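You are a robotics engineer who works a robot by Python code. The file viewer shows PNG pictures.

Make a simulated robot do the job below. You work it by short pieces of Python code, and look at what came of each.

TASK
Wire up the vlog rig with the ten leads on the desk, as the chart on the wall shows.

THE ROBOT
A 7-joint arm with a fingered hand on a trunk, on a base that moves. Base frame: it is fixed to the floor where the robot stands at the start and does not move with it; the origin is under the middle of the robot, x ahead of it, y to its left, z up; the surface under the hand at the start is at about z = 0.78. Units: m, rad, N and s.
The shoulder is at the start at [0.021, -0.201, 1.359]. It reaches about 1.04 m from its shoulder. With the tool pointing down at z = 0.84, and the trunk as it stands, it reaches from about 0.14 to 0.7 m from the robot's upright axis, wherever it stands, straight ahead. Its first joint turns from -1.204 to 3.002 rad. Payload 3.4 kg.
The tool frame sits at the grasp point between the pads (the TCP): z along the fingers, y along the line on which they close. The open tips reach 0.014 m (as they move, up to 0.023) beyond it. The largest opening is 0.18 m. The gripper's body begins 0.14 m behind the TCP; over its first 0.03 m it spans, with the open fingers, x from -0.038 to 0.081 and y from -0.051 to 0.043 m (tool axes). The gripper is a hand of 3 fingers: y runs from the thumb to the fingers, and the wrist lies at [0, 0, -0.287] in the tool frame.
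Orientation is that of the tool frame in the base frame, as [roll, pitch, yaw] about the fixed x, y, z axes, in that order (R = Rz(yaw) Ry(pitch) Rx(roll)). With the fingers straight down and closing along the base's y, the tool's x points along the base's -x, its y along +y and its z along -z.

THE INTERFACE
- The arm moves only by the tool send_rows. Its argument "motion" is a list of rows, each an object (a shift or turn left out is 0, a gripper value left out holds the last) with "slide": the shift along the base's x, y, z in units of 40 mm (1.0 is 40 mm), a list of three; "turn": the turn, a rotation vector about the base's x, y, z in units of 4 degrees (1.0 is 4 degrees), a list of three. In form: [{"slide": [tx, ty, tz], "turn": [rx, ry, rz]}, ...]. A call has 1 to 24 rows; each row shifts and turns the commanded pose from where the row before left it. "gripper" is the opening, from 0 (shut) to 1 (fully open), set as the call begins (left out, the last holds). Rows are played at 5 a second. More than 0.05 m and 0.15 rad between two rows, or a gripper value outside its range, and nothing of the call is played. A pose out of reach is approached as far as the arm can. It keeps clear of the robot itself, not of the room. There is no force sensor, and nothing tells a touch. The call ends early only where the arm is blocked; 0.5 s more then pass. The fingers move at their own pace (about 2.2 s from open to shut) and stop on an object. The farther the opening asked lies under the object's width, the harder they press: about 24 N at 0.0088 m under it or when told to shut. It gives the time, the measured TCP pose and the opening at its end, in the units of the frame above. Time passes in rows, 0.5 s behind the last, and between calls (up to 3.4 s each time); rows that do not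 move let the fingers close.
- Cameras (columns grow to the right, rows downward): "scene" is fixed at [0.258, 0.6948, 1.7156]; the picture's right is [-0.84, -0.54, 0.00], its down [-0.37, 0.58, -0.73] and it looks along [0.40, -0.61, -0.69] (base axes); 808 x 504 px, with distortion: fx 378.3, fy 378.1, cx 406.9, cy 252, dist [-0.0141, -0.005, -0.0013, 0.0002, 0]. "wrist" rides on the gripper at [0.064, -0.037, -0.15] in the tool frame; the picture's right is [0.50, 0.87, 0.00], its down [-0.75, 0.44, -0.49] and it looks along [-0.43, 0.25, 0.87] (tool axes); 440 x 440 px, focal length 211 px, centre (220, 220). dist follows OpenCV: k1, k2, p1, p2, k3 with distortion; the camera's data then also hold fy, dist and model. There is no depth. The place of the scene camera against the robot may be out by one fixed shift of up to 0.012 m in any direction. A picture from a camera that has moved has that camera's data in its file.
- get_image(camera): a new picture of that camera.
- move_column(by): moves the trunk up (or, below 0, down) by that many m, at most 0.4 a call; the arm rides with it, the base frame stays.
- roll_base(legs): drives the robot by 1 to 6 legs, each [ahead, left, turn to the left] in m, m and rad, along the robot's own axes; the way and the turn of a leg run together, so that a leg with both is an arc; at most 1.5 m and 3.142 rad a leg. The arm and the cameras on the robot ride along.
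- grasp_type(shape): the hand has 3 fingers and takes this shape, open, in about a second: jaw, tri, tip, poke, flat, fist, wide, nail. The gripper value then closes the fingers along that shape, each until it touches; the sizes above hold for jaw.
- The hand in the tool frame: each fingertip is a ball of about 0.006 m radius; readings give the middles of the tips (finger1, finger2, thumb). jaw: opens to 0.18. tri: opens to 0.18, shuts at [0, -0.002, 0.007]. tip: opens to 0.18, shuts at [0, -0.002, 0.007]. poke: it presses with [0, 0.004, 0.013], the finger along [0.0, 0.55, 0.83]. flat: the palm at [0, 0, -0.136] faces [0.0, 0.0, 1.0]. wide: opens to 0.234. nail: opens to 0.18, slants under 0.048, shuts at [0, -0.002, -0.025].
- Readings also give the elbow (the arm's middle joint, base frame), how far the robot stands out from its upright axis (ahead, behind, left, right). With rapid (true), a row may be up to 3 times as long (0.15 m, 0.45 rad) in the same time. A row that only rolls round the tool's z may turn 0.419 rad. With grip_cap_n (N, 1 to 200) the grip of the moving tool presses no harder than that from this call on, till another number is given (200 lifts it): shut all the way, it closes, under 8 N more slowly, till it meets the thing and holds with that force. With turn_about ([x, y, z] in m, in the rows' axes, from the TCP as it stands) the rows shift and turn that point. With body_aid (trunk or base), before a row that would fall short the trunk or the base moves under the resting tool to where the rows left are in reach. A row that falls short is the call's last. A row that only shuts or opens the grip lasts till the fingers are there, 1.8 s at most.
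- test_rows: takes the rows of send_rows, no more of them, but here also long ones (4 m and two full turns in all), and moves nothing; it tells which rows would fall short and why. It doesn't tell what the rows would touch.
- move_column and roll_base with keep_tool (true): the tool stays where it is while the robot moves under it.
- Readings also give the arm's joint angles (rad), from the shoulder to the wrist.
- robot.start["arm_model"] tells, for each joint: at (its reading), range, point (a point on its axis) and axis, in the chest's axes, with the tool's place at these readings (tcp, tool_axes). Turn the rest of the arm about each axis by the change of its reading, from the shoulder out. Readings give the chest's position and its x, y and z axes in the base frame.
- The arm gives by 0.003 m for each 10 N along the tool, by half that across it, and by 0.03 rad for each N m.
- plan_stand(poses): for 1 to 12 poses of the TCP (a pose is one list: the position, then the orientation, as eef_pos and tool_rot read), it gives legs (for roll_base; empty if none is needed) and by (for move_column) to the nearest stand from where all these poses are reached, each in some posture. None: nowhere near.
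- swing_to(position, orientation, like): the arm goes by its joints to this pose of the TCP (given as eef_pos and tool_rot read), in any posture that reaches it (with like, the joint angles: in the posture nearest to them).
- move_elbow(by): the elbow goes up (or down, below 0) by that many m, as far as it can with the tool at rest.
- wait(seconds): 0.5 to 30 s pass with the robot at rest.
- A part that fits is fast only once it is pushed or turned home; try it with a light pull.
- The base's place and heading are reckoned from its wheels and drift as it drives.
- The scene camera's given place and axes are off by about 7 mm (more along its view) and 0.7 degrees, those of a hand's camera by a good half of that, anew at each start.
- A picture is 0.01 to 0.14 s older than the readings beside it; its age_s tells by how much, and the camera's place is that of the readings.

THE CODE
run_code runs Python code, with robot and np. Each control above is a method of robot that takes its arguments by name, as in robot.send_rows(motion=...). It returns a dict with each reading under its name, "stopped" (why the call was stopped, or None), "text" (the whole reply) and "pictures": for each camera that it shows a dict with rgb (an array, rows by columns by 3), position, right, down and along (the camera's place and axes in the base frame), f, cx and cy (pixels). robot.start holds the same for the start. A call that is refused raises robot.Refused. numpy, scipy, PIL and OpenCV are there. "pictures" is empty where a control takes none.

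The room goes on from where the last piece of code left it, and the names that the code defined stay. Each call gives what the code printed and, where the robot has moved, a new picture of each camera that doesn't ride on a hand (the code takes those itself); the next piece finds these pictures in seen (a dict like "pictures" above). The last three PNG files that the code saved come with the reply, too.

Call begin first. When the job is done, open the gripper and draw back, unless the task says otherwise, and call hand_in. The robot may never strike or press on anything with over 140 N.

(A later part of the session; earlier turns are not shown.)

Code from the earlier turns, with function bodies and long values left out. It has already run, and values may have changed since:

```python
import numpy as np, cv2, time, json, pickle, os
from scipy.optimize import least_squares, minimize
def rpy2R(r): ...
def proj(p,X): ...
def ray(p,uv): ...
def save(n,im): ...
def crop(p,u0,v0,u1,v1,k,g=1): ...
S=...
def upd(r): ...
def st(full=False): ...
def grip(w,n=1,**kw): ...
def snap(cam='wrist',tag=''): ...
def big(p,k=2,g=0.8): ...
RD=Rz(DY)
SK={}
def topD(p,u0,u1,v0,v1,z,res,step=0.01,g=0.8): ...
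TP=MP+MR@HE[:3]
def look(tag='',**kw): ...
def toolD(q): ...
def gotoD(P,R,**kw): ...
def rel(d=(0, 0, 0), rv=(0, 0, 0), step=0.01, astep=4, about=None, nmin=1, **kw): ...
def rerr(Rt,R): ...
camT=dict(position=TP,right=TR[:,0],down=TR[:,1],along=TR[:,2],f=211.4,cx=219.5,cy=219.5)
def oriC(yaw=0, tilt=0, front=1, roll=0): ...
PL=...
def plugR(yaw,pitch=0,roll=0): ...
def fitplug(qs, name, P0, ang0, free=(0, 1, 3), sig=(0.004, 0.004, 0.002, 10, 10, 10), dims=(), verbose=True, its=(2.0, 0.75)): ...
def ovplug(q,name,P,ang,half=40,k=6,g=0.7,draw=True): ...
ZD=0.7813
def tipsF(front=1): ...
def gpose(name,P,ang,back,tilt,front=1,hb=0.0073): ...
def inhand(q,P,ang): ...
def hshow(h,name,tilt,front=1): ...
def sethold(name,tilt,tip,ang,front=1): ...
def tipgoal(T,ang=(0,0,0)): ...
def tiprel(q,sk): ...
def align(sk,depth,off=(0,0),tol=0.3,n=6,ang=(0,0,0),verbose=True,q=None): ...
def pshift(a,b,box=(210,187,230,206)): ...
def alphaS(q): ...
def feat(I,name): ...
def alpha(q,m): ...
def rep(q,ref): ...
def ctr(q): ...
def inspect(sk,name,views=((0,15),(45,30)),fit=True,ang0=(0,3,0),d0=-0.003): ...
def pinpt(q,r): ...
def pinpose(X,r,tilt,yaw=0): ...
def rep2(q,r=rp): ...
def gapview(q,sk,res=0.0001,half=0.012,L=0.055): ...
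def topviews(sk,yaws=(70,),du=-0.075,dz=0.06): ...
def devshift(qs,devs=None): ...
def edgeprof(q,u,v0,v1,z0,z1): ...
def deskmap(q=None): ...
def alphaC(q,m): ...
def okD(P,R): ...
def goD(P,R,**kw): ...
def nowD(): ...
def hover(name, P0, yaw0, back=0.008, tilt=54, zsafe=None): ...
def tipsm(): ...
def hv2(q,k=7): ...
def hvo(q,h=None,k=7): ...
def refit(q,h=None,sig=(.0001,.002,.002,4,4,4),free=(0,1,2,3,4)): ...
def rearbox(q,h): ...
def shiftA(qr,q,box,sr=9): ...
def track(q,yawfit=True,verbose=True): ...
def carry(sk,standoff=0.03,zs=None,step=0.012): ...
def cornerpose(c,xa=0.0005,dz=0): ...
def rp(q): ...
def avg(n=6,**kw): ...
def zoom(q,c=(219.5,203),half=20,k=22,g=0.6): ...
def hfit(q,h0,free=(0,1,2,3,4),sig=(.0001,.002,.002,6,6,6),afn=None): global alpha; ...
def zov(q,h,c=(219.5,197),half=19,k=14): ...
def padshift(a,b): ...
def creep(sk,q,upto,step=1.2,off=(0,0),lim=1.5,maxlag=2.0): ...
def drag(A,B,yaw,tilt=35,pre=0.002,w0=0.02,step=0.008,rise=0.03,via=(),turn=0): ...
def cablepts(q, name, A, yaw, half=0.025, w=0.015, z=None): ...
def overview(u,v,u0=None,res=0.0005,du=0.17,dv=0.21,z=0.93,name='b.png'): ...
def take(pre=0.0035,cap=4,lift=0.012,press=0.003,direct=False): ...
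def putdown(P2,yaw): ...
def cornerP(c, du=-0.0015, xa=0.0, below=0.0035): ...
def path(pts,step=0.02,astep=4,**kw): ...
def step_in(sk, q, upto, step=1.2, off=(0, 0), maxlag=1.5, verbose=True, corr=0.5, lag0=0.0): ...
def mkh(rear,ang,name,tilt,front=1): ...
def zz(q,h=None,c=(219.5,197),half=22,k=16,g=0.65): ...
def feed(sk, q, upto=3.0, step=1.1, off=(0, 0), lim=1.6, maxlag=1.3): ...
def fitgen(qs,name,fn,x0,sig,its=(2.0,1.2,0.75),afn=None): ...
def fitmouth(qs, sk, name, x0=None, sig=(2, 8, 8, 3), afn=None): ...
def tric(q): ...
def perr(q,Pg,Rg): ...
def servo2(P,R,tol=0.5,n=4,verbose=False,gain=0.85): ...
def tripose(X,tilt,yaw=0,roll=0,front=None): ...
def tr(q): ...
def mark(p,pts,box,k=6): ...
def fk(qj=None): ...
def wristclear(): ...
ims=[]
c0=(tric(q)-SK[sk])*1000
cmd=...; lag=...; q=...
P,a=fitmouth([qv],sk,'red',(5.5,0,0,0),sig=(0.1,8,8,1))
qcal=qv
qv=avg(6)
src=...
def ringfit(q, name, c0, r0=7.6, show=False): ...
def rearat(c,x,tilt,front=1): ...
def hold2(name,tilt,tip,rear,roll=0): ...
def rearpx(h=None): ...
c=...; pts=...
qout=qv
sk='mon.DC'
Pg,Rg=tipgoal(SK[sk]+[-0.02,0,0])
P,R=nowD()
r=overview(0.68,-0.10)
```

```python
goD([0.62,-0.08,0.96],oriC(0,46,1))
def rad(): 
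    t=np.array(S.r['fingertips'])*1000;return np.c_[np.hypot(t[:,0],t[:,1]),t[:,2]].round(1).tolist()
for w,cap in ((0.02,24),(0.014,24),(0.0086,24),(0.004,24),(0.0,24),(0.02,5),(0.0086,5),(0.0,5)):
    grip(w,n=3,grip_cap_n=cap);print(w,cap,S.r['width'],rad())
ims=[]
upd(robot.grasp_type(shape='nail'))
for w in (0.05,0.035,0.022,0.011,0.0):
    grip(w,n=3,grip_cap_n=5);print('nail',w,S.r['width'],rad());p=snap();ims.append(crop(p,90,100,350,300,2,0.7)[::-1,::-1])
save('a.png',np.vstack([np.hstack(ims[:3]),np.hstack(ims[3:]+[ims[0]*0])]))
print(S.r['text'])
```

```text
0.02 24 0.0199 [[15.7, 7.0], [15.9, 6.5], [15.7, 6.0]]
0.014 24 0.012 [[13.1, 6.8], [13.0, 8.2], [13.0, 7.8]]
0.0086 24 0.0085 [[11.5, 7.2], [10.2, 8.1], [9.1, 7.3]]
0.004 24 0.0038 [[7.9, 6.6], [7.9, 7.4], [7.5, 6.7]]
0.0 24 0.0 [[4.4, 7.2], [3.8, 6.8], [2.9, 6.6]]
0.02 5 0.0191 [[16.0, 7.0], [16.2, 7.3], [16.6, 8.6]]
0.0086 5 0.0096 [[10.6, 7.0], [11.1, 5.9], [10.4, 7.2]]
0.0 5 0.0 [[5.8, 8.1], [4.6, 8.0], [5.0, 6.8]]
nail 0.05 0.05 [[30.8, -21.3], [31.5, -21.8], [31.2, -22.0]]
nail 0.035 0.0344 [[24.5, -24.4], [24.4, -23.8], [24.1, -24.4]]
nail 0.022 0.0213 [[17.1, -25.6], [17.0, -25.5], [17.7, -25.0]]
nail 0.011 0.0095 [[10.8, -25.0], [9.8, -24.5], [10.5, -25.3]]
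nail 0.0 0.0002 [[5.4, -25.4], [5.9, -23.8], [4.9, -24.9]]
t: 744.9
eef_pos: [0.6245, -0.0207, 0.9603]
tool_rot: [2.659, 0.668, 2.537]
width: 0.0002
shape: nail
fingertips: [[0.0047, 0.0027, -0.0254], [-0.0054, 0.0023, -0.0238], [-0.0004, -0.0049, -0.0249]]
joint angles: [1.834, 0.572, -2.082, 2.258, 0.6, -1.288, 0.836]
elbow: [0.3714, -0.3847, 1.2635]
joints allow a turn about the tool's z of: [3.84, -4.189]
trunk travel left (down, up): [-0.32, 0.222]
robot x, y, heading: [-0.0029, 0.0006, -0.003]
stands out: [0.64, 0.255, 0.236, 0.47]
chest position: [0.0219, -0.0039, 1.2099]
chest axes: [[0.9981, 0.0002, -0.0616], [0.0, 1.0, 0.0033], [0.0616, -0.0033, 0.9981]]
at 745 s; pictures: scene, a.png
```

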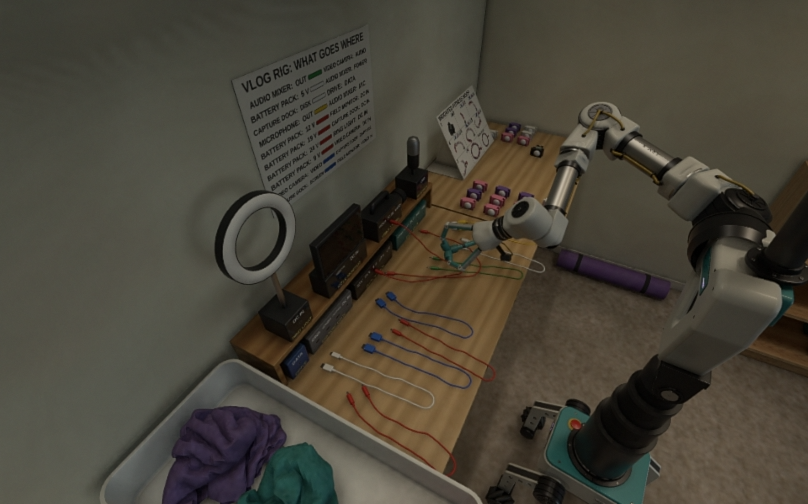

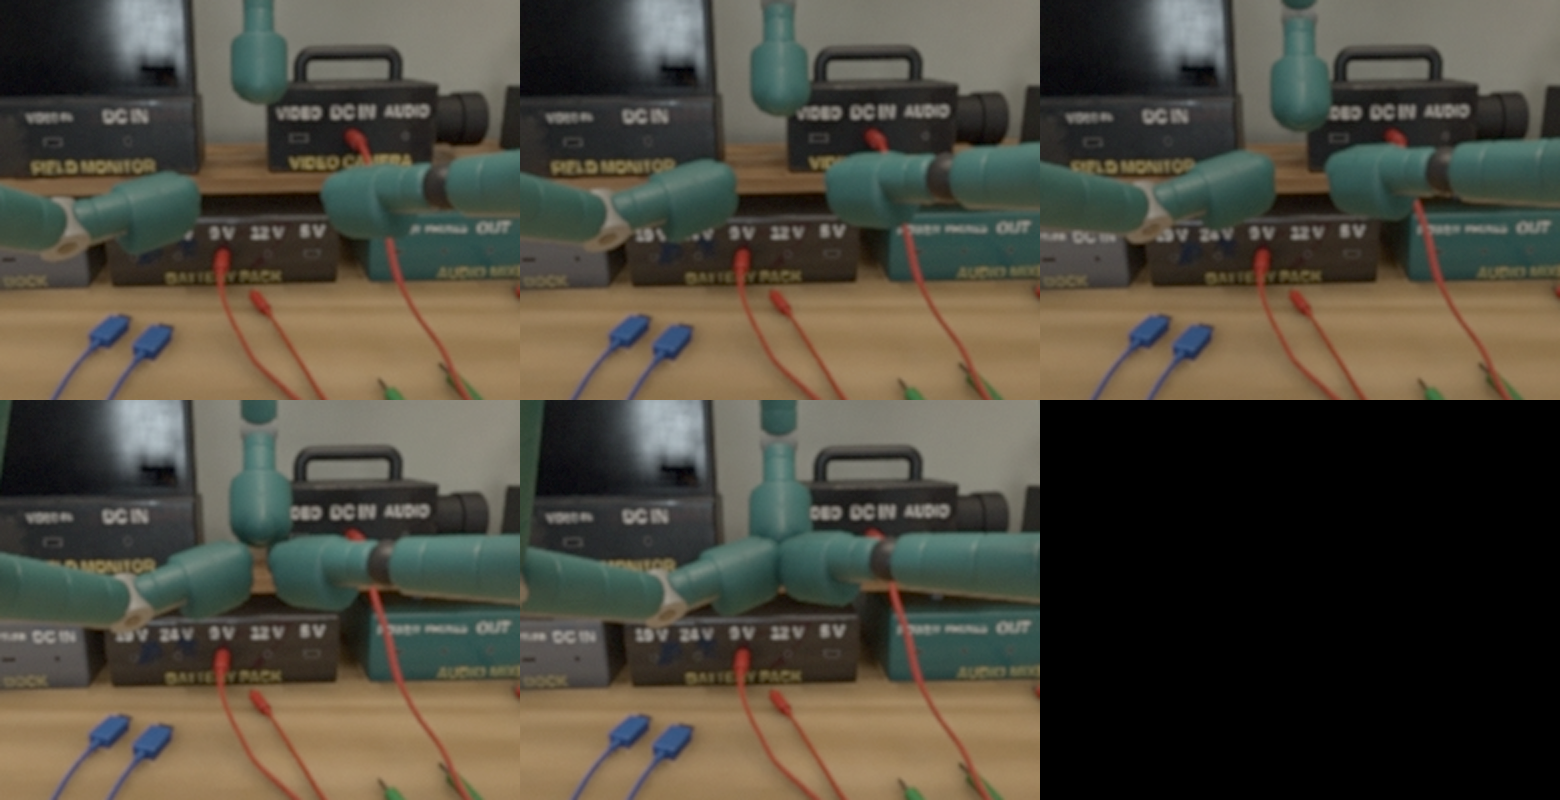

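```python
upd(robot.grasp_type(shape='jaw'))
src='''
def hover(name,P0,yaw0,back=0.012,tilt=46,extra=0.017):
    m=PL[name];P0=np.array([P0[0],P0[1],ZD+m['H']/2]);S.name=name;S.tilt=tilt;S.front=1;S.back=back
    grip(m['W']+extra,n=2,grip_cap_n=5)
    Pg,Rg=gpose(name,P0,(yaw0,0,0),back,tilt);P1=Pg+[0,0,0.07];P1[0]=min(P1[0],0.775)
    goD(P1,oriC(yaw0,35,1));q1=look()
    P,a=fitplug([q1],name,P0,(yaw0,0,0),its=(3,1.5,0.75),verbose=False)
    Pg,Rg=gpose(name,P,a,back,tilt);P2=Pg+[0,0,0.028];P2[0]=min(P2[0],0.797);goD(P2,Rg);q2=look()
    P,a=fitplug([q1,q2],name,P,a,its=(1.0,0.75));S.plug=(P,a);S.hq=[q1,q2]
    im=np.vstack([ovplug(q1,name,P,a,40,5)[::-1,::-1],ovplug(q2,name,P,a,40,5)[::-1,::-1]])
    save('a.png',np.hstack([im,cv2.resize(np.ascontiguousarray(big(q2,2)[::-1,::-1]),(800,800))]))
    return q1,q2
def elbow(z=1.08):
    if S.r['elbow'][2]<z: upd(robot.move_elbow(by=float(z+0.06-S.r['elbow'][2])))
'''
open('lib11.py','a').write(src);exec(src)
q1,q2=hover('red',(0.815,-0.073),23);st(1)
```

```text
fit red [814.85 -72.77 786.8   24.01   0.     0.  ]  rms 0.148
t 751.4 pos [0.7985, -0.0019, 0.8267] rot [2.67, 0.672, 2.965] w 0.0272 jaw
 tips [[0.018, 0.0093, 0.007], [-0.0181, 0.0099, 0.0078], [-0.0001, -0.0213, 0.0081]] 
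 q [1.508, 0.473, -2.035, 1.478, 0.616, -0.496, 0.168] elbow [0.3867, -0.3522, 1.1648] trunk [-0.324, 0.218] base [-0.0028, 0.0006, -0.003] chest [0.019, -0.0039, 1.2201]
at 751 s; pictures: scene, a.png
```

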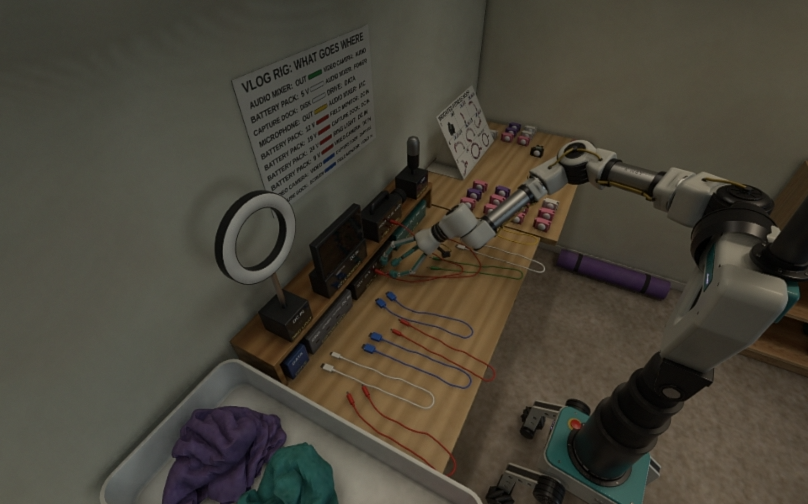

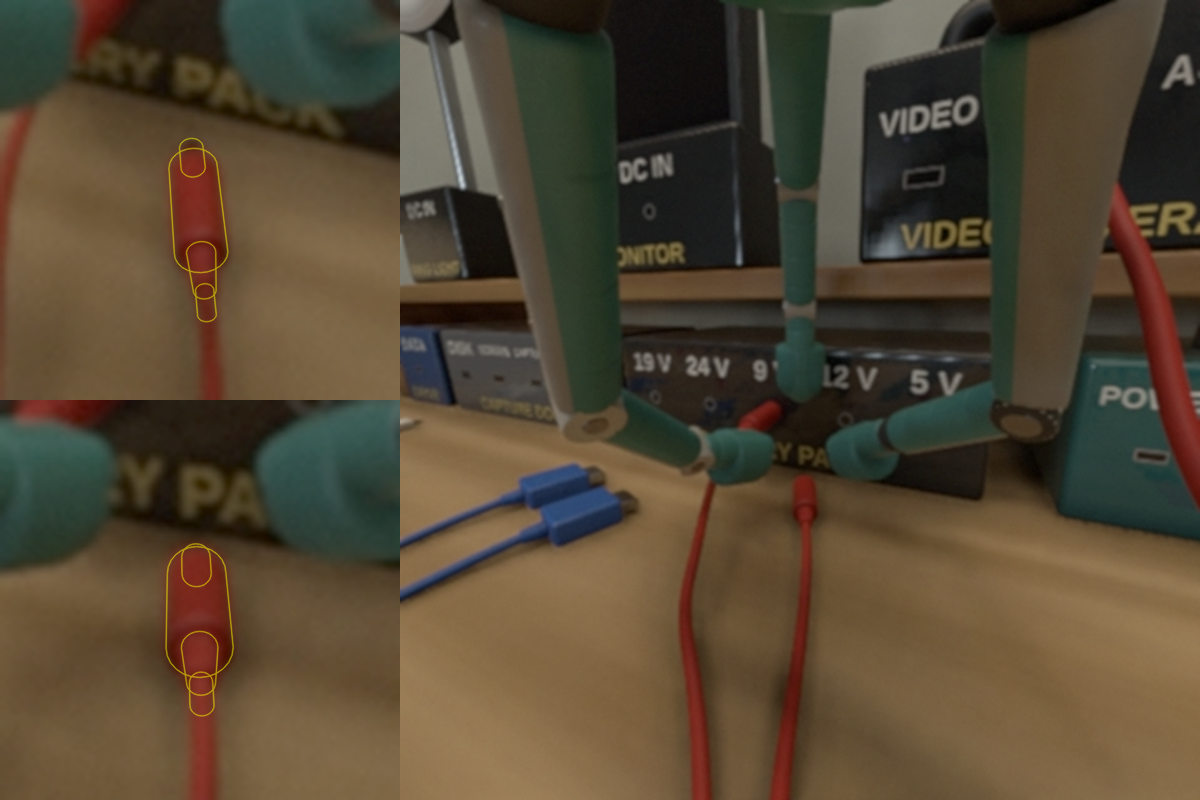

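```python
im=take(cap=3);save('a.png',im)
```

```text
shut [ 0.6  0.6 -1. ] 0.0135 [[-5.7, -11.4, 7.4], [6.7, -0.4, 5.8], [-6.6, 10.5, 7.3]]
 pressed [ 1.2  0.1 -1.6] 0.0136 [[-5.7, -11.4, 7.4], [6.7, -0.4, 5.8], [-5.9, 9.8, 6.2]]
 lifted [0.5 0.7 9.8] 0.0134 [[-5.7, -11.4, 7.4], [6.7, -0.4, 5.8], [-5.5, 9.4, 6.4]]
 on desk tip [ 22.86  -0.21 -10.01] rear [-11.61   1.32  -9.81] ang [-2.55 -0.33 -0.09] [1.2554 0.4538 0.    ]
 track [-0.45 -0.77  0.96] tip [ 22.9   -0.02 -10.63] rear [-11.59   0.88 -10.43] ang [-1.49 -0.34 -0.09]
at 759 s; pictures: scene, a.png
```

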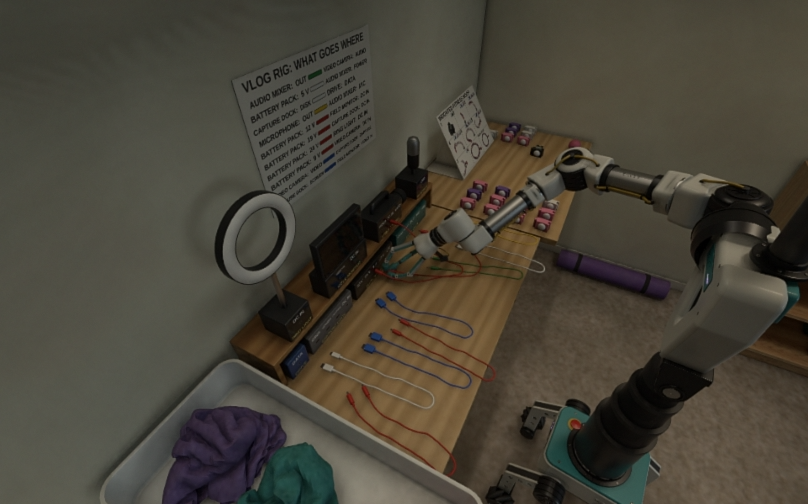

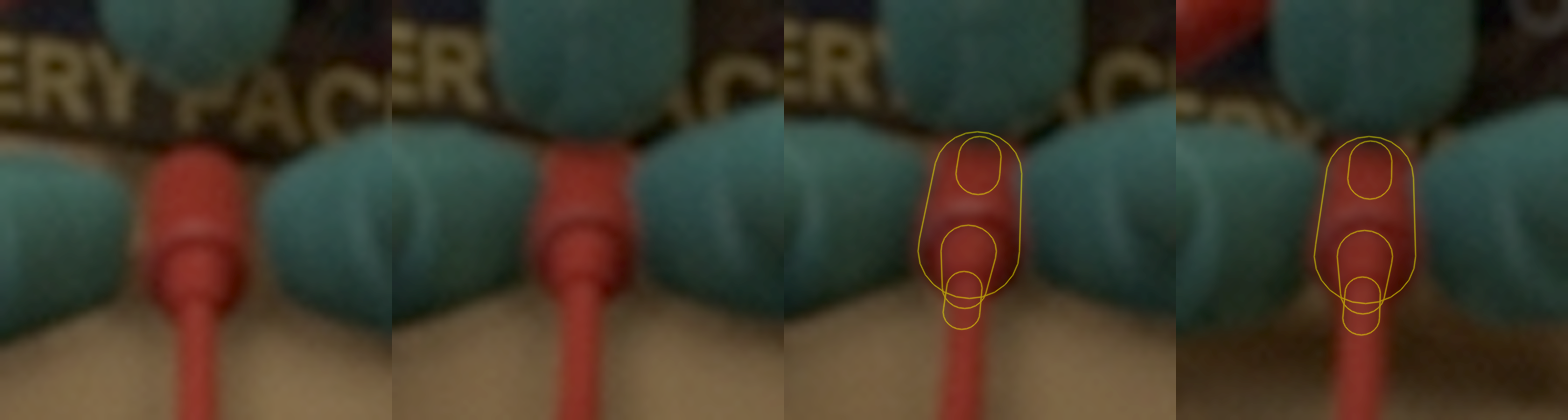

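```python
sk='bat.12'
src='''
def bring(sk,via=(),standoff=0.012,step=0.012):
    Pg,Rg=tipgoal(SK[sk]+[-standoff,0,0]);assert okD(Pg,Rg)
    path(list(via)+[(Pg+[-0.008,0,0],Rg),(Pg,Rg)],step=step)
    qv=avg(6);print('  at',[x.round(2) for x in tiprel(qv,sk)],tipsF(),S.r['width'])
    return qv
def lv(h=None):
    h=h or S.h;R=oriC(0,S.tilt,1);m=PL[S.name]
    return R@(h[0]+h[1][:,0]*m['tl'])*1000,R@(h[0]-h[1][:,0]*m['L'])*1000
'''
open('lib11.py','a').write(src);exec(src)
hold2('red',46,(22.9,0.3,-10.2),(-11.6,0.7,-10.5));ql=S.tq[3];hl=S.h
P,R=nowD()
qv=bring(sk,via=[(P+[-0.012,-0.005,0.012],R)])
print(shiftA(ql,qv,rearbox(ql,hl),7))
save('a.png',np.hstack([zz(ql,hl,k=12),zz(qv,S.h,k=12)]))
```

```text
at [array([-12.18,  -2.03,   1.17]), array([-0.35, -0.02, -0.08])] [[-5.7, -11.4, 7.4], [6.7, -0.4, 5.8], [-5.5, 9.4, 6.4]] 0.0134
[-0.7856 -0.7661  0.9432]
at 761 s; pictures: scene, a.png
```

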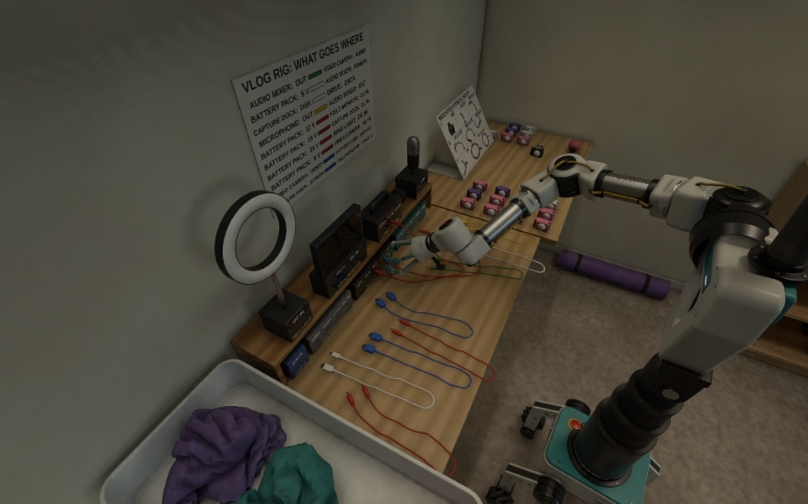

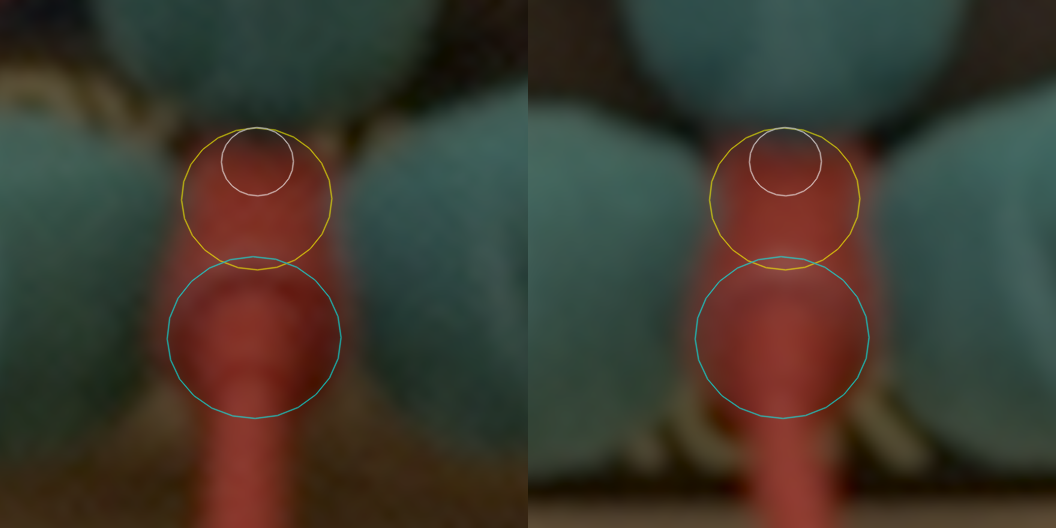

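```python
hold2('red',46,(22.9,-0.4,-10.0),(-11.6,0.1,-11.0))
q=align(sk,-2.5,tol=0.45,n=3,q=qv)
q=feed(sk,q,3.6,lim=3.0,maxlag=1.6)
save('a.png',np.hstack([zz(S.fq[0],k=10),zz(S.fq[-3],k=10),zz(q,k=10)]));print(tipsF())
```

```text
al 0 [-12.17  -2.73   1.38] [-0.51  1.14 -0.08] 15
  al 1 [-2.27  0.31 -0.2 ] [ 0.03 -0.11  0.09] 14
   fd [-0.8   0.22 -0.85] lag -0.38 shift [-0.09  0.07  0.99] 0.0134 14
   fd [-0.72  0.4  -0.86] lag 0.65 shift [-0.07  0.1   0.99] 0.0134 14
   fd [ 0.96 -0.07  0.47] lag 0.07 shift [-0.11  0.17  0.99] 0.0134 13
   fd [2.01 0.34 0.37] lag 0.12 shift [-0.08 -0.42  0.98] 0.0133 13
   fd [ 3.   -0.25 -0.01] lag 0.23 shift [-0.28 -0.19  0.97] 0.0134 13
   fd [ 3.15 -0.38  0.07] lag 0.67 shift [-0.26 -0.07  0.98] 0.0135 13
   fd [ 3.64 -0.18  0.78] lag 0.79 shift [-0.28 -0.19  0.96] 0.0135 13
[[-4.2, -11.7, 6.7], [6.7, -0.4, 5.8], [-5.8, 9.4, 6.1]]
at 766 s; pictures: scene, a.png
```

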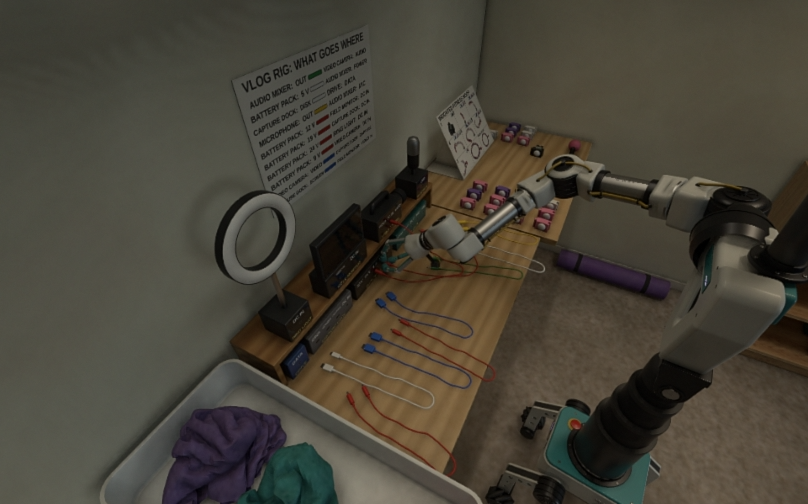

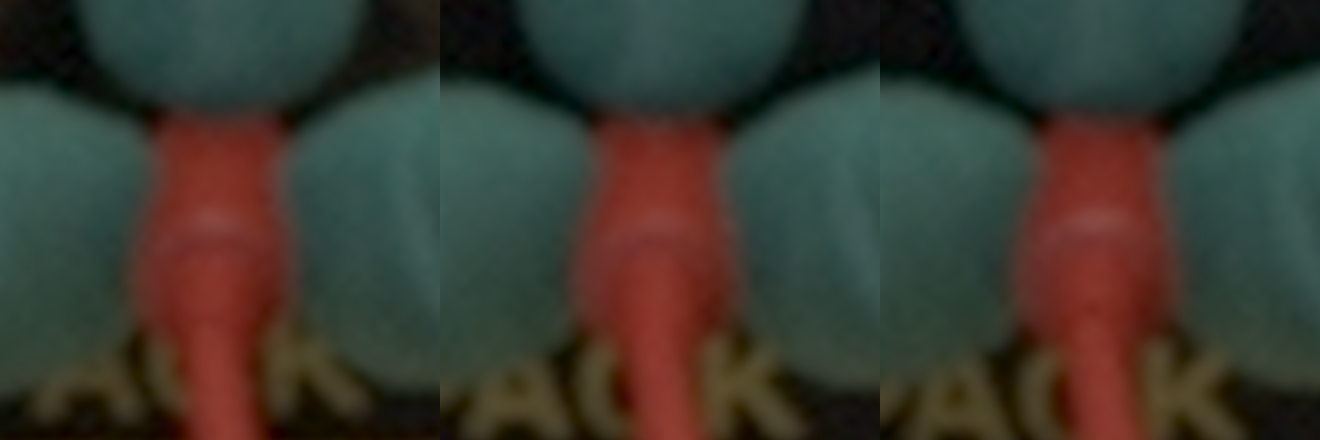

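```python
q=feed(sk,q,5.5,step=0.8,lim=1.0,maxlag=1.0)
ims=[hv2(q)];print(tipsF())
grip(0.03,n=3,grip_cap_n=3);q=look();ims.append(hv2(q));qm1=q
P,a=fitmouth([q],sk,'red',(4.5,3,10,0),sig=(1.0,8,8,1))
ims.append(cv2.resize(np.ascontiguousarray(ovplug(q,'red',P,a,28,7)[::-1,::-1]),(420,420)))
save('a.png',np.hstack(ims))
```

```text
fd [4.14 0.06 1.06] lag 0.30 shift [ 0.26 -0.47  0.97] 0.0135 12
   fd [ 5.67 -0.18  0.04] lag -0.43 shift [-0.01 -2.41  0.96] 0.0135 12
   stop
[[-4.2, -11.7, 6.7], [6.7, -0.4, 5.8], [-5.8, 9.6, 6.7]]
 mouth gap/yaw/pitch/roll [ 8.13 15.53 23.53 -1.58] rms 0.179
at 769 s; pictures: scene, a.png
```

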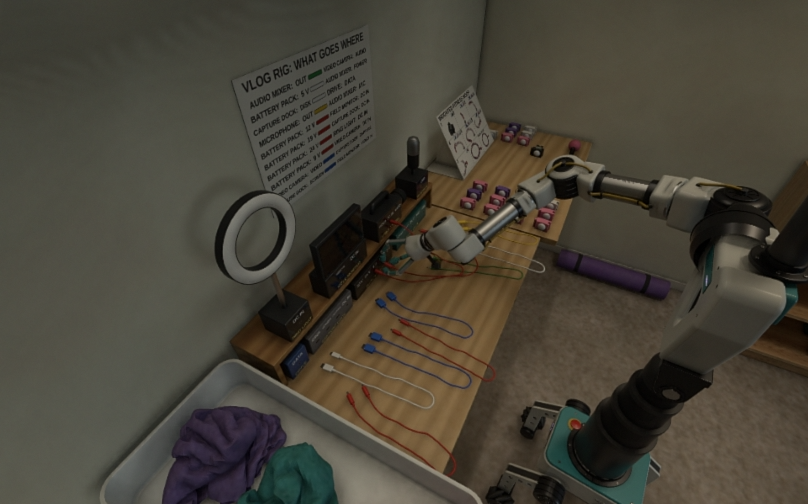

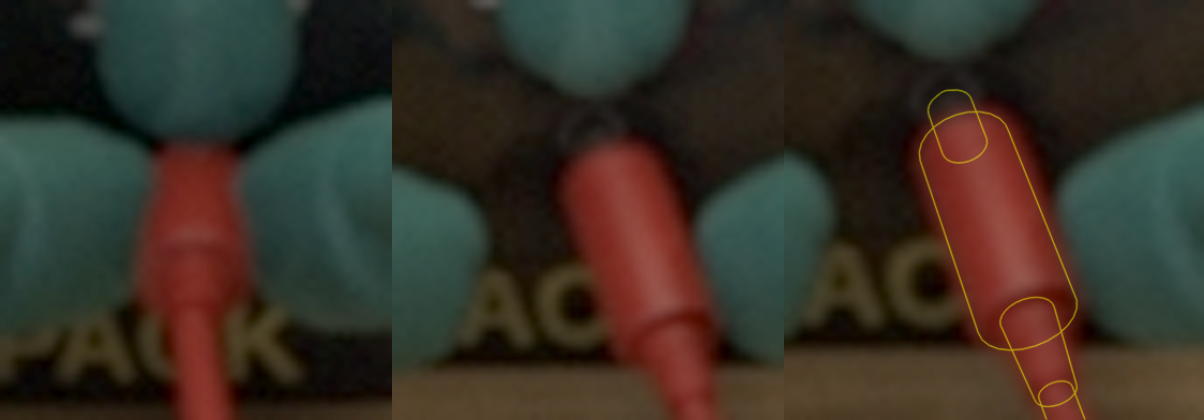

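```python
src='''
def regrip(sk,name,dist=0.0205,h=0.001,tilt=64,cap=5,yawmax=8):
    # the plug hangs in the socket's mouth: take it with three fingers and bring it level
    S.tilt=tilt;S.front=1;S.name=name;a=S.mx[1:];yaw=float(np.clip(a[0]/2,-yawmax,yawmax))
    X=SK[sk]-plugR(*a)[:,0]*dist+[0,0,h];Pg,Rg=tripose(X,tilt,yaw);assert okD(Pg,Rg)
    gotoD(Pg,Rg,step=0.005,astep=3);q=servo2(Pg,Rg,tol=0.7,n=3);tr(q);ims=[hv2(q)];print('  wrist',wristclear())
    grip(0.0,n=6,grip_cap_n=cap);q=look();tr(q);ims.append(hv2(q));u0=-(np.linalg.norm(tric(q)-SK[sk])*1000-1.2)
    for k in range(3):
        c=(tric(q)-SK[sk])*1000;d=(np.array([u0,0,2.3])-c)/(3-k);rel(d/1000,(0,0,-yaw/3));q=look();tr(q)
    ims.append(hv2(q));S.ims=ims
    return q
def home(sk,q,maxlag=6.0,step=1.5,cap=24,maxgo=12,stiff=0.3):
    # squeeze and push along +u until the hand stops against a hard seat
    grip(0.0,n=3,grip_cap_n=cap);q=look();c0=(tric(q)-SK[sk])*1000;cmd=c0[0];prev=c0[0];tr(q);S.hlog=[]
    while True:
        rel([step/1000,0,0]);cmd+=step;q=look();c=(tric(q)-SK[sk])*1000;lag=cmd-c[0];S.hlog.append((cmd,c))
        print('   push',c.round(2),'lag %.2f'%lag,'adv %.2f'%(c[0]-prev),tipsF(),q['n']);prev=c[0]
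        if lag>maxlag or c[0]-c0[0]>maxgo or c[0]>-9.5: break
    S.lag=lag;return q
'''
open('lib11.py','a').write(src);exec(src)
q=regrip(sk,'red');save('a.png',np.hstack(S.ims))
```

```text
servo left [-0.23 -0.88 -1.73] [ 0.17  0.18 -0.22]
  c [-17.9  -4.1  -5.4] [ 8.   0.2 -0.2] [[-10.6, -17.3, 6.8], [23.3, 0.1, 8.3], [-11.1, 17.8, 6.5]] 0.0291 15
  wrist (47, 0.87)
  c [-11.6  -9.5  -5. ] [ 7.3 -0.1 -0.1] [[-5.7, -10.5, 6.8], [11.8, -4.0, 5.8], [-5.2, 8.2, 7.1]] 0.0112 16
  c [-12.6  -6.6  -2.9] [ 4.9 -0.1 -0. ] [[-7.0, -7.5, 6.3], [11.4, -2.6, 6.7], [-4.2, 7.9, 6.8]] 0.0105 15
  c [-13.1  -4.5  -1.7] [ 2.3 -0.3  0. ] [[-7.0, -7.5, 6.3], [11.5, -2.3, 7.3], [-4.5, 8.8, 6.0]] 0.0107 15
  c [-14.4   0.5   3.5] [-0.3 -0.  -0.3] [[-7.1, -7.2, 6.8], [11.2, -2.4, 6.0], [-5.0, 8.0, 6.8]] 0.0111 14
at 779 s; pictures: scene, a.png
```

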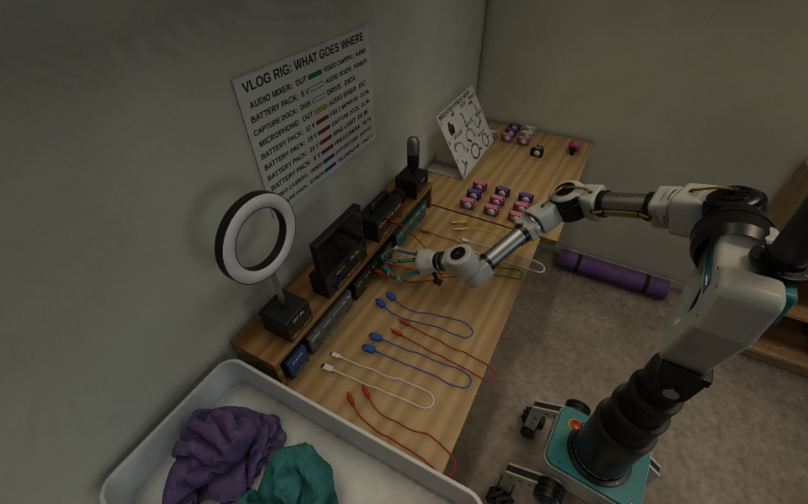

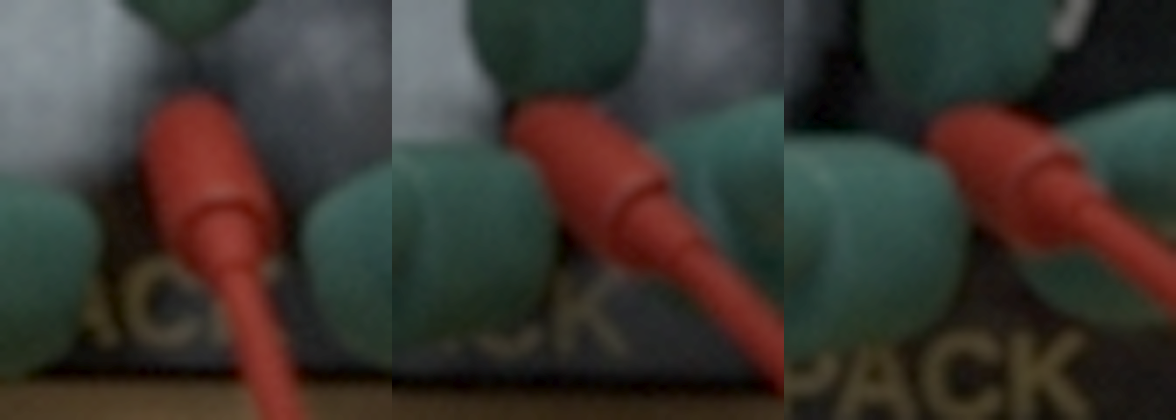

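```python
for p in S.pics[-12:]:
    r=p['r'];Pr=RD.T@np.array(r['eef_pos']);Rr=RD.T@rpy2R(r['tool_rot'])
    if 'q' in p:
        Pv,Rv=toolD(p['q']);print(r['t'],((Pr-SK[sk])*1000).round(1),((Pv-SK[sk])*1000).round(1),rerr(Rr,Rv).round(1),r['joint angles'],r['elbow'][2],r['chest position'],r['width'],r['stopped'])
save('a.png',np.hstack([big(S.pics[-5],2)[::-1,::-1],big(S.pics[-1],2)[::-1,::-1]]))
```

```text
765.8 [-20.1   0.1  10.2] [-18.9  -0.1  11.5] [0.1 0.1 0. ] [1.45, 0.342, -1.922, 1.398, 0.597, -0.876, 0.44] 1.1416 [0.0206, -0.003, 1.2178] 0.0135 None
766.1 [-17.9  -0.   10.7] [-18.4   0.1  11.8] [ 0.1 -0.   0. ] [1.45, 0.34, -1.922, 1.395, 0.599, -0.876, 0.438] 1.1373 [0.0206, -0.003, 1.2178] 0.0135 None
766.8 [-17.2  -0.8  11. ] [-16.9  -0.1  10.7] [ 0.  0. -0.] [1.449, 0.339, -1.922, 1.388, 0.599, -0.871, 0.436] 1.1398 [0.0206, -0.003, 1.2178] 0.0135 None
768.9 [-22.7  -0.4   6.8] [-22.3   0.6   8.3] [ 0.   0.1 -0. ] [1.445, 0.342, -1.922, 1.4, 0.592, -0.878, 0.447] 1.1361 [0.0198, -0.0036, 1.2158] 0.0284 None
771.1 [-25.7  -3.8  -5.9] [-24.7  -3.3  -4.5] [-0.1 -0.   0.1] [1.203, 0.454, -1.843, 1.358, -0.195, -0.714, 0.789] 1.0614 [0.0187, -0.0049, 1.2173] 0.0318 None
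772.0 [-23.8  -4.7  -5.4] [-24.3  -4.1  -4.2] [-0.1  0.1  0. ] [1.201, 0.456, -1.84, 1.354, -0.204, -0.705, 0.791] 1.0628 [0.0184, -0.0045, 1.2173] 0.0313 None
772.8 [-23.8  -4.1  -4.5] [-23.6  -4.2  -2.8] [-0.   0.   0.1] [1.208, 0.454, -1.843, 1.358, -0.182, -0.714, 0.778] 1.0617 [0.0176, -0.0042, 1.2176] 0.0301 None
773.7 [-23.9  -4.4  -2.8] [-23.7  -4.9  -2.6] [-0.   0.1 -0.2] [1.206, 0.456, -1.841, 1.356, -0.188, -0.71, 0.78] 1.0602 [0.0174, -0.0038, 1.2176] 0.0291 None
775.8 [-17.  -10.5  -2.7] [-17.4 -10.2  -2.1] [0.1 0.1 0.1] [1.211, 0.454, -1.84, 1.346, -0.175, -0.709, 0.777] 1.0655 [0.0207, -0.0026, 1.2176] 0.0112 None
776.6 [-19.2  -7.8  -1.9] [-18.4  -7.1  -0.1] [ 0.   0.1 -0.1] [1.21, 0.433, -1.834, 1.356, -0.147, -0.775, 0.773] 1.0626 [0.0209, -0.0026, 1.2176] 0.0105 None
777.7 [-19.9  -3.6   0.6] [-18.9  -4.8   1.2] [ 0.1 -0.1  0. ] [1.206, 0.41, -1.829, 1.358, -0.122, -0.838, 0.771] 1.0572 [0.0212, -0.0029, 1.2176] 0.0107 None
778.5 [-19.8   0.4   6.3] [-20.2   0.6   6.3] [ 0.1  0.1 -0. ] [1.206, 0.384, -1.822, 1.367, -0.096, -0.913, 0.764] 1.0625 [0.0211, -0.0026, 1.2176] 0.0111 None
at 779 s; pictures: a.png
```

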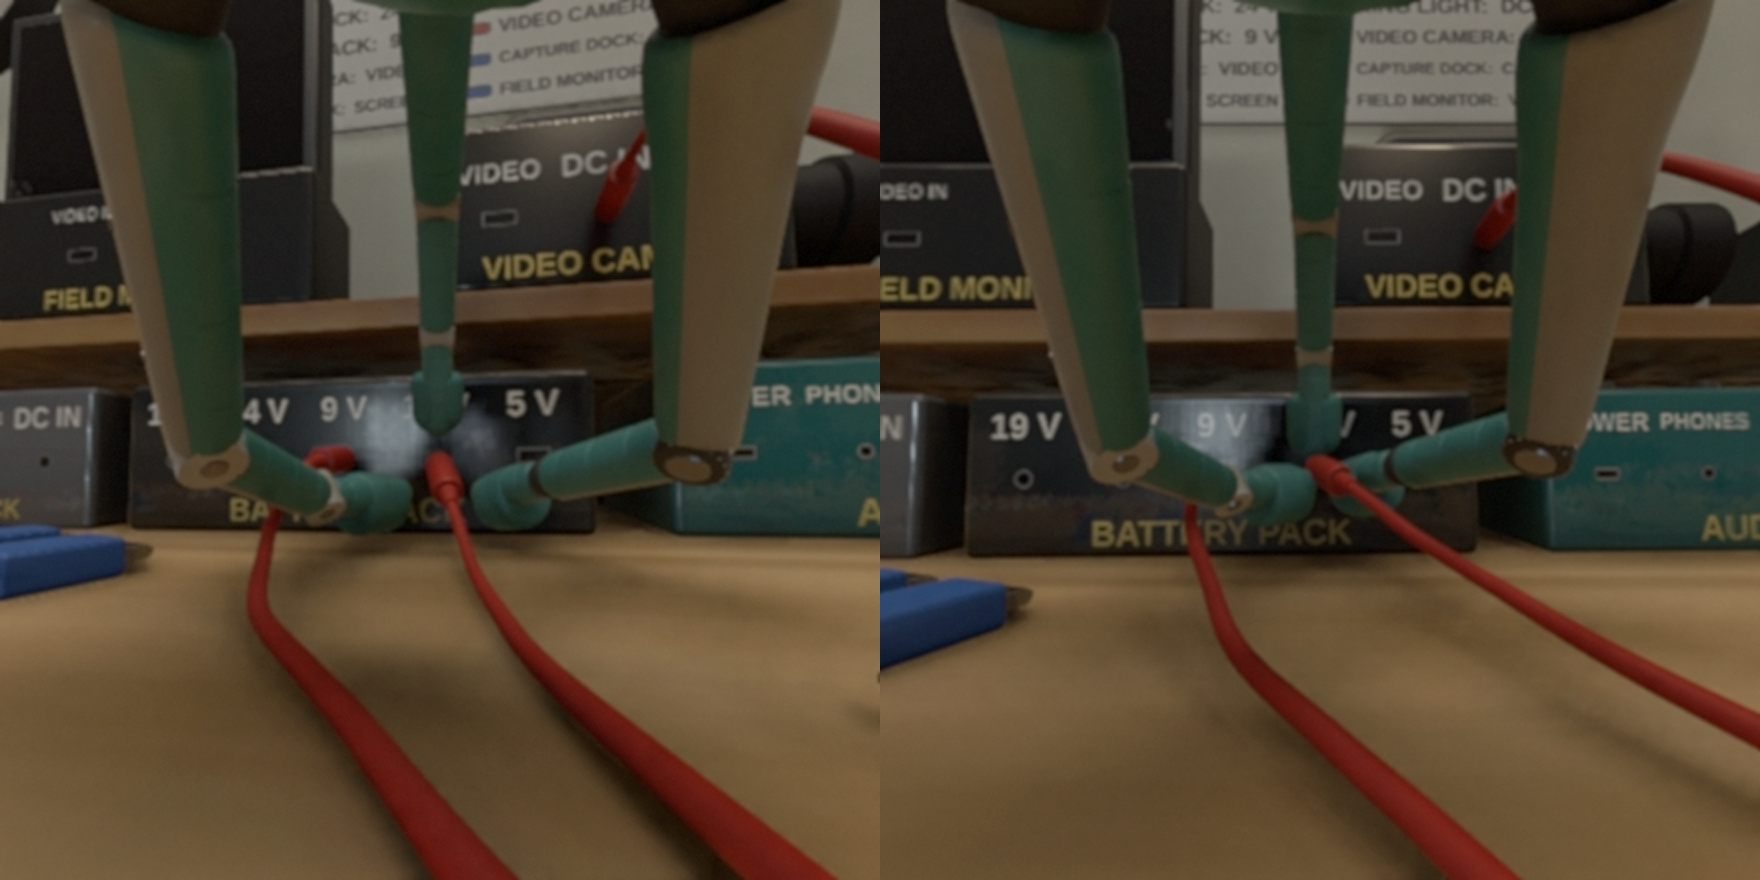

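```python
grip(0.018,n=2,grip_cap_n=3);q=look();tr(q);ims=[hv2(q)]
rel([-0.006,-0.002,-0.001]);q=look();tr(q);ims.append(hv2(q));print(S.r['chest position'])
save('a.png',np.hstack(ims))
```

```text
c [-14.5  -0.1   3.4] [-0.3 -0.1 -0.2] [[-8.6, -10.9, 7.0], [13.0, -3.8, 5.6], [-6.4, 11.8, 7.6]] 0.0174 14
  c [-20.3  -1.8   2.1] [-0.3 -0.1 -0.2] [[-8.6, -10.9, 7.0], [13.0, -3.8, 5.6], [-6.4, 11.8, 7.6]] 0.0174 15
[0.0209, -0.003, 1.2176]
at 781 s; pictures: scene, a.png
```

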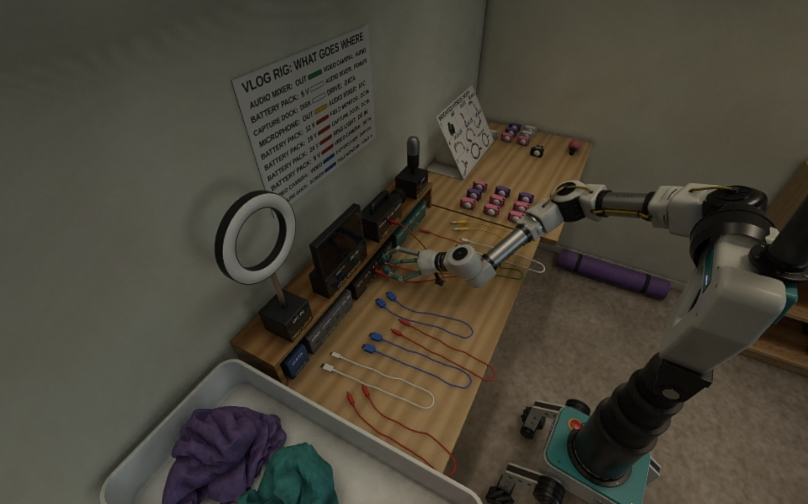

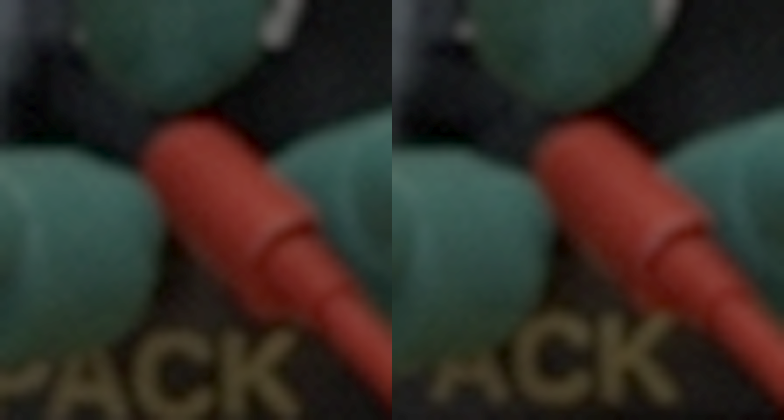

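```python
Pg,Rg=tripose([0.78,-0.098,ZD+0.016],48,15)
goD(Pg,Rg,step=0.01,astep=3);grip(0.03,n=2);rel([0,0,0.03]);q=look()
save('a.png',np.hstack([big(q,2)[::-1,::-1]]));save('b.png',topD(q,0.70,0.84,-0.17,-0.03,ZD+0.005,0.00025,0.02))
```

```text
at 785 s; pictures: scene, a.png, b.png
```

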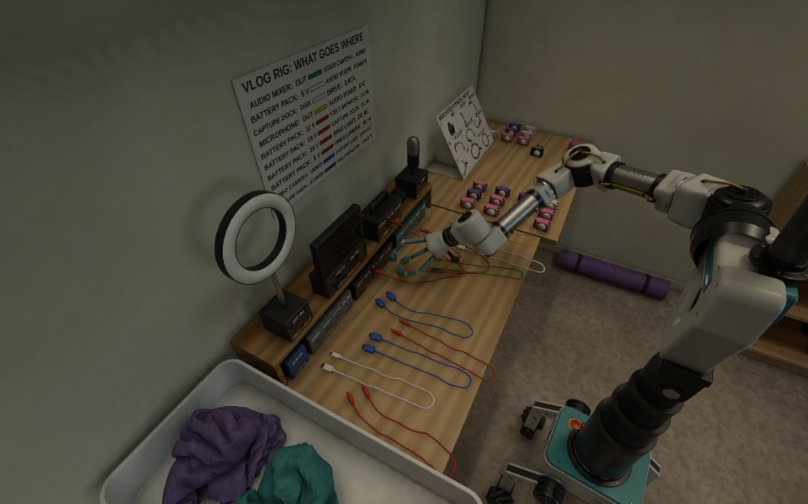

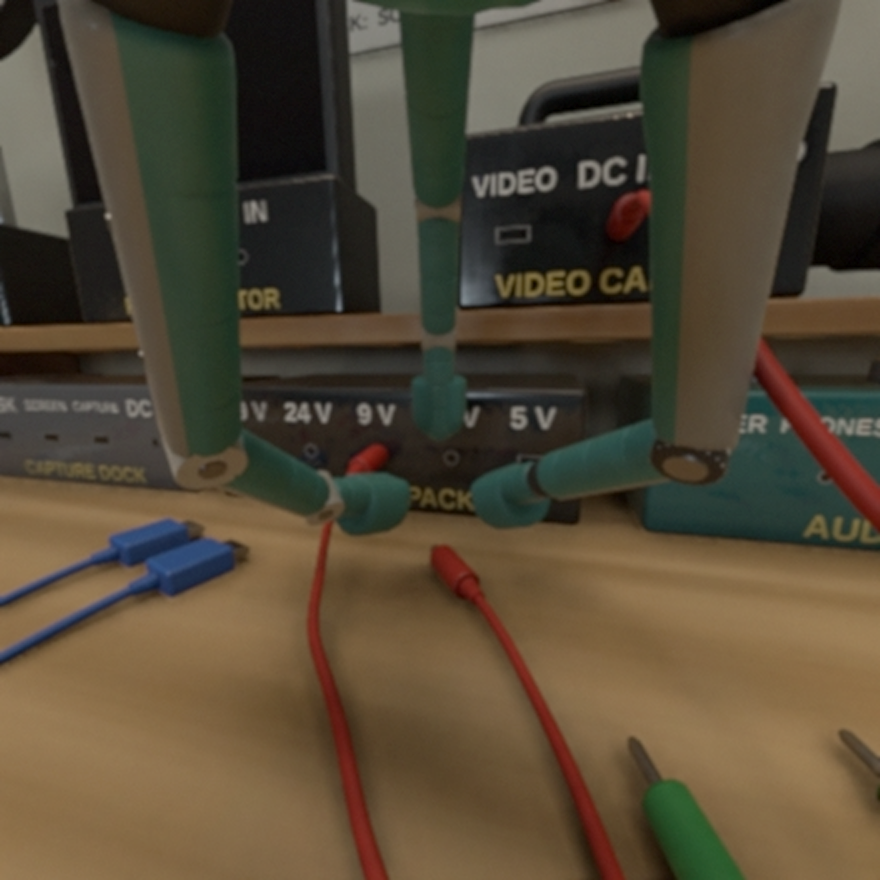

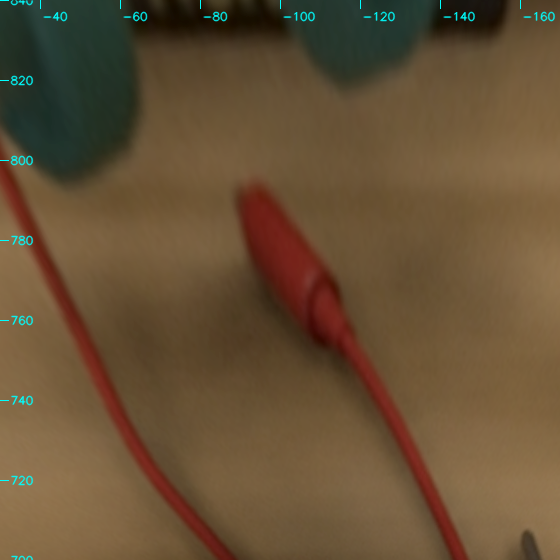

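```python
q1,q2=hover('red',(0.783,-0.096),32,back=0.017,tilt=47)
im=take(cap=3);save('b.png',im)
```

```text
fit red [781.86 -95.37 786.8   37.14   0.     0.  ]  rms 0.144
 shut [-0.3 -0.  -1.1] 0.0114 [[-3.9, -10.8, 6.8], [7.9, -0.6, 4.9], [-5.9, 9.6, 7.7]]
 pressed [ 0.3  0.2 -1.5] 0.0114 [[-4.0, -12.1, 6.7], [7.9, -0.6, 4.9], [-5.9, 9.6, 7.7]]
 lifted [ 0.3  0.1 10.2] 0.0111 [[-4.0, -12.1, 6.7], [7.9, -0.6, 4.9], [-5.9, 9.6, 7.7]]
 on desk tip [17.96 -0.12 -9.97] rear [-16.48   2.02  -9.85] ang [-3.56 -0.19  0.37] [-0.0014  0.0289  0.    ]
 track [-0.11 -0.6   0.98] tip [ 18.03  -0.14 -10.43] rear [-16.41   1.88 -10.32] ang [-3.35 -0.19  0.37]
at 796 s; pictures: scene, a.png, b.png
```

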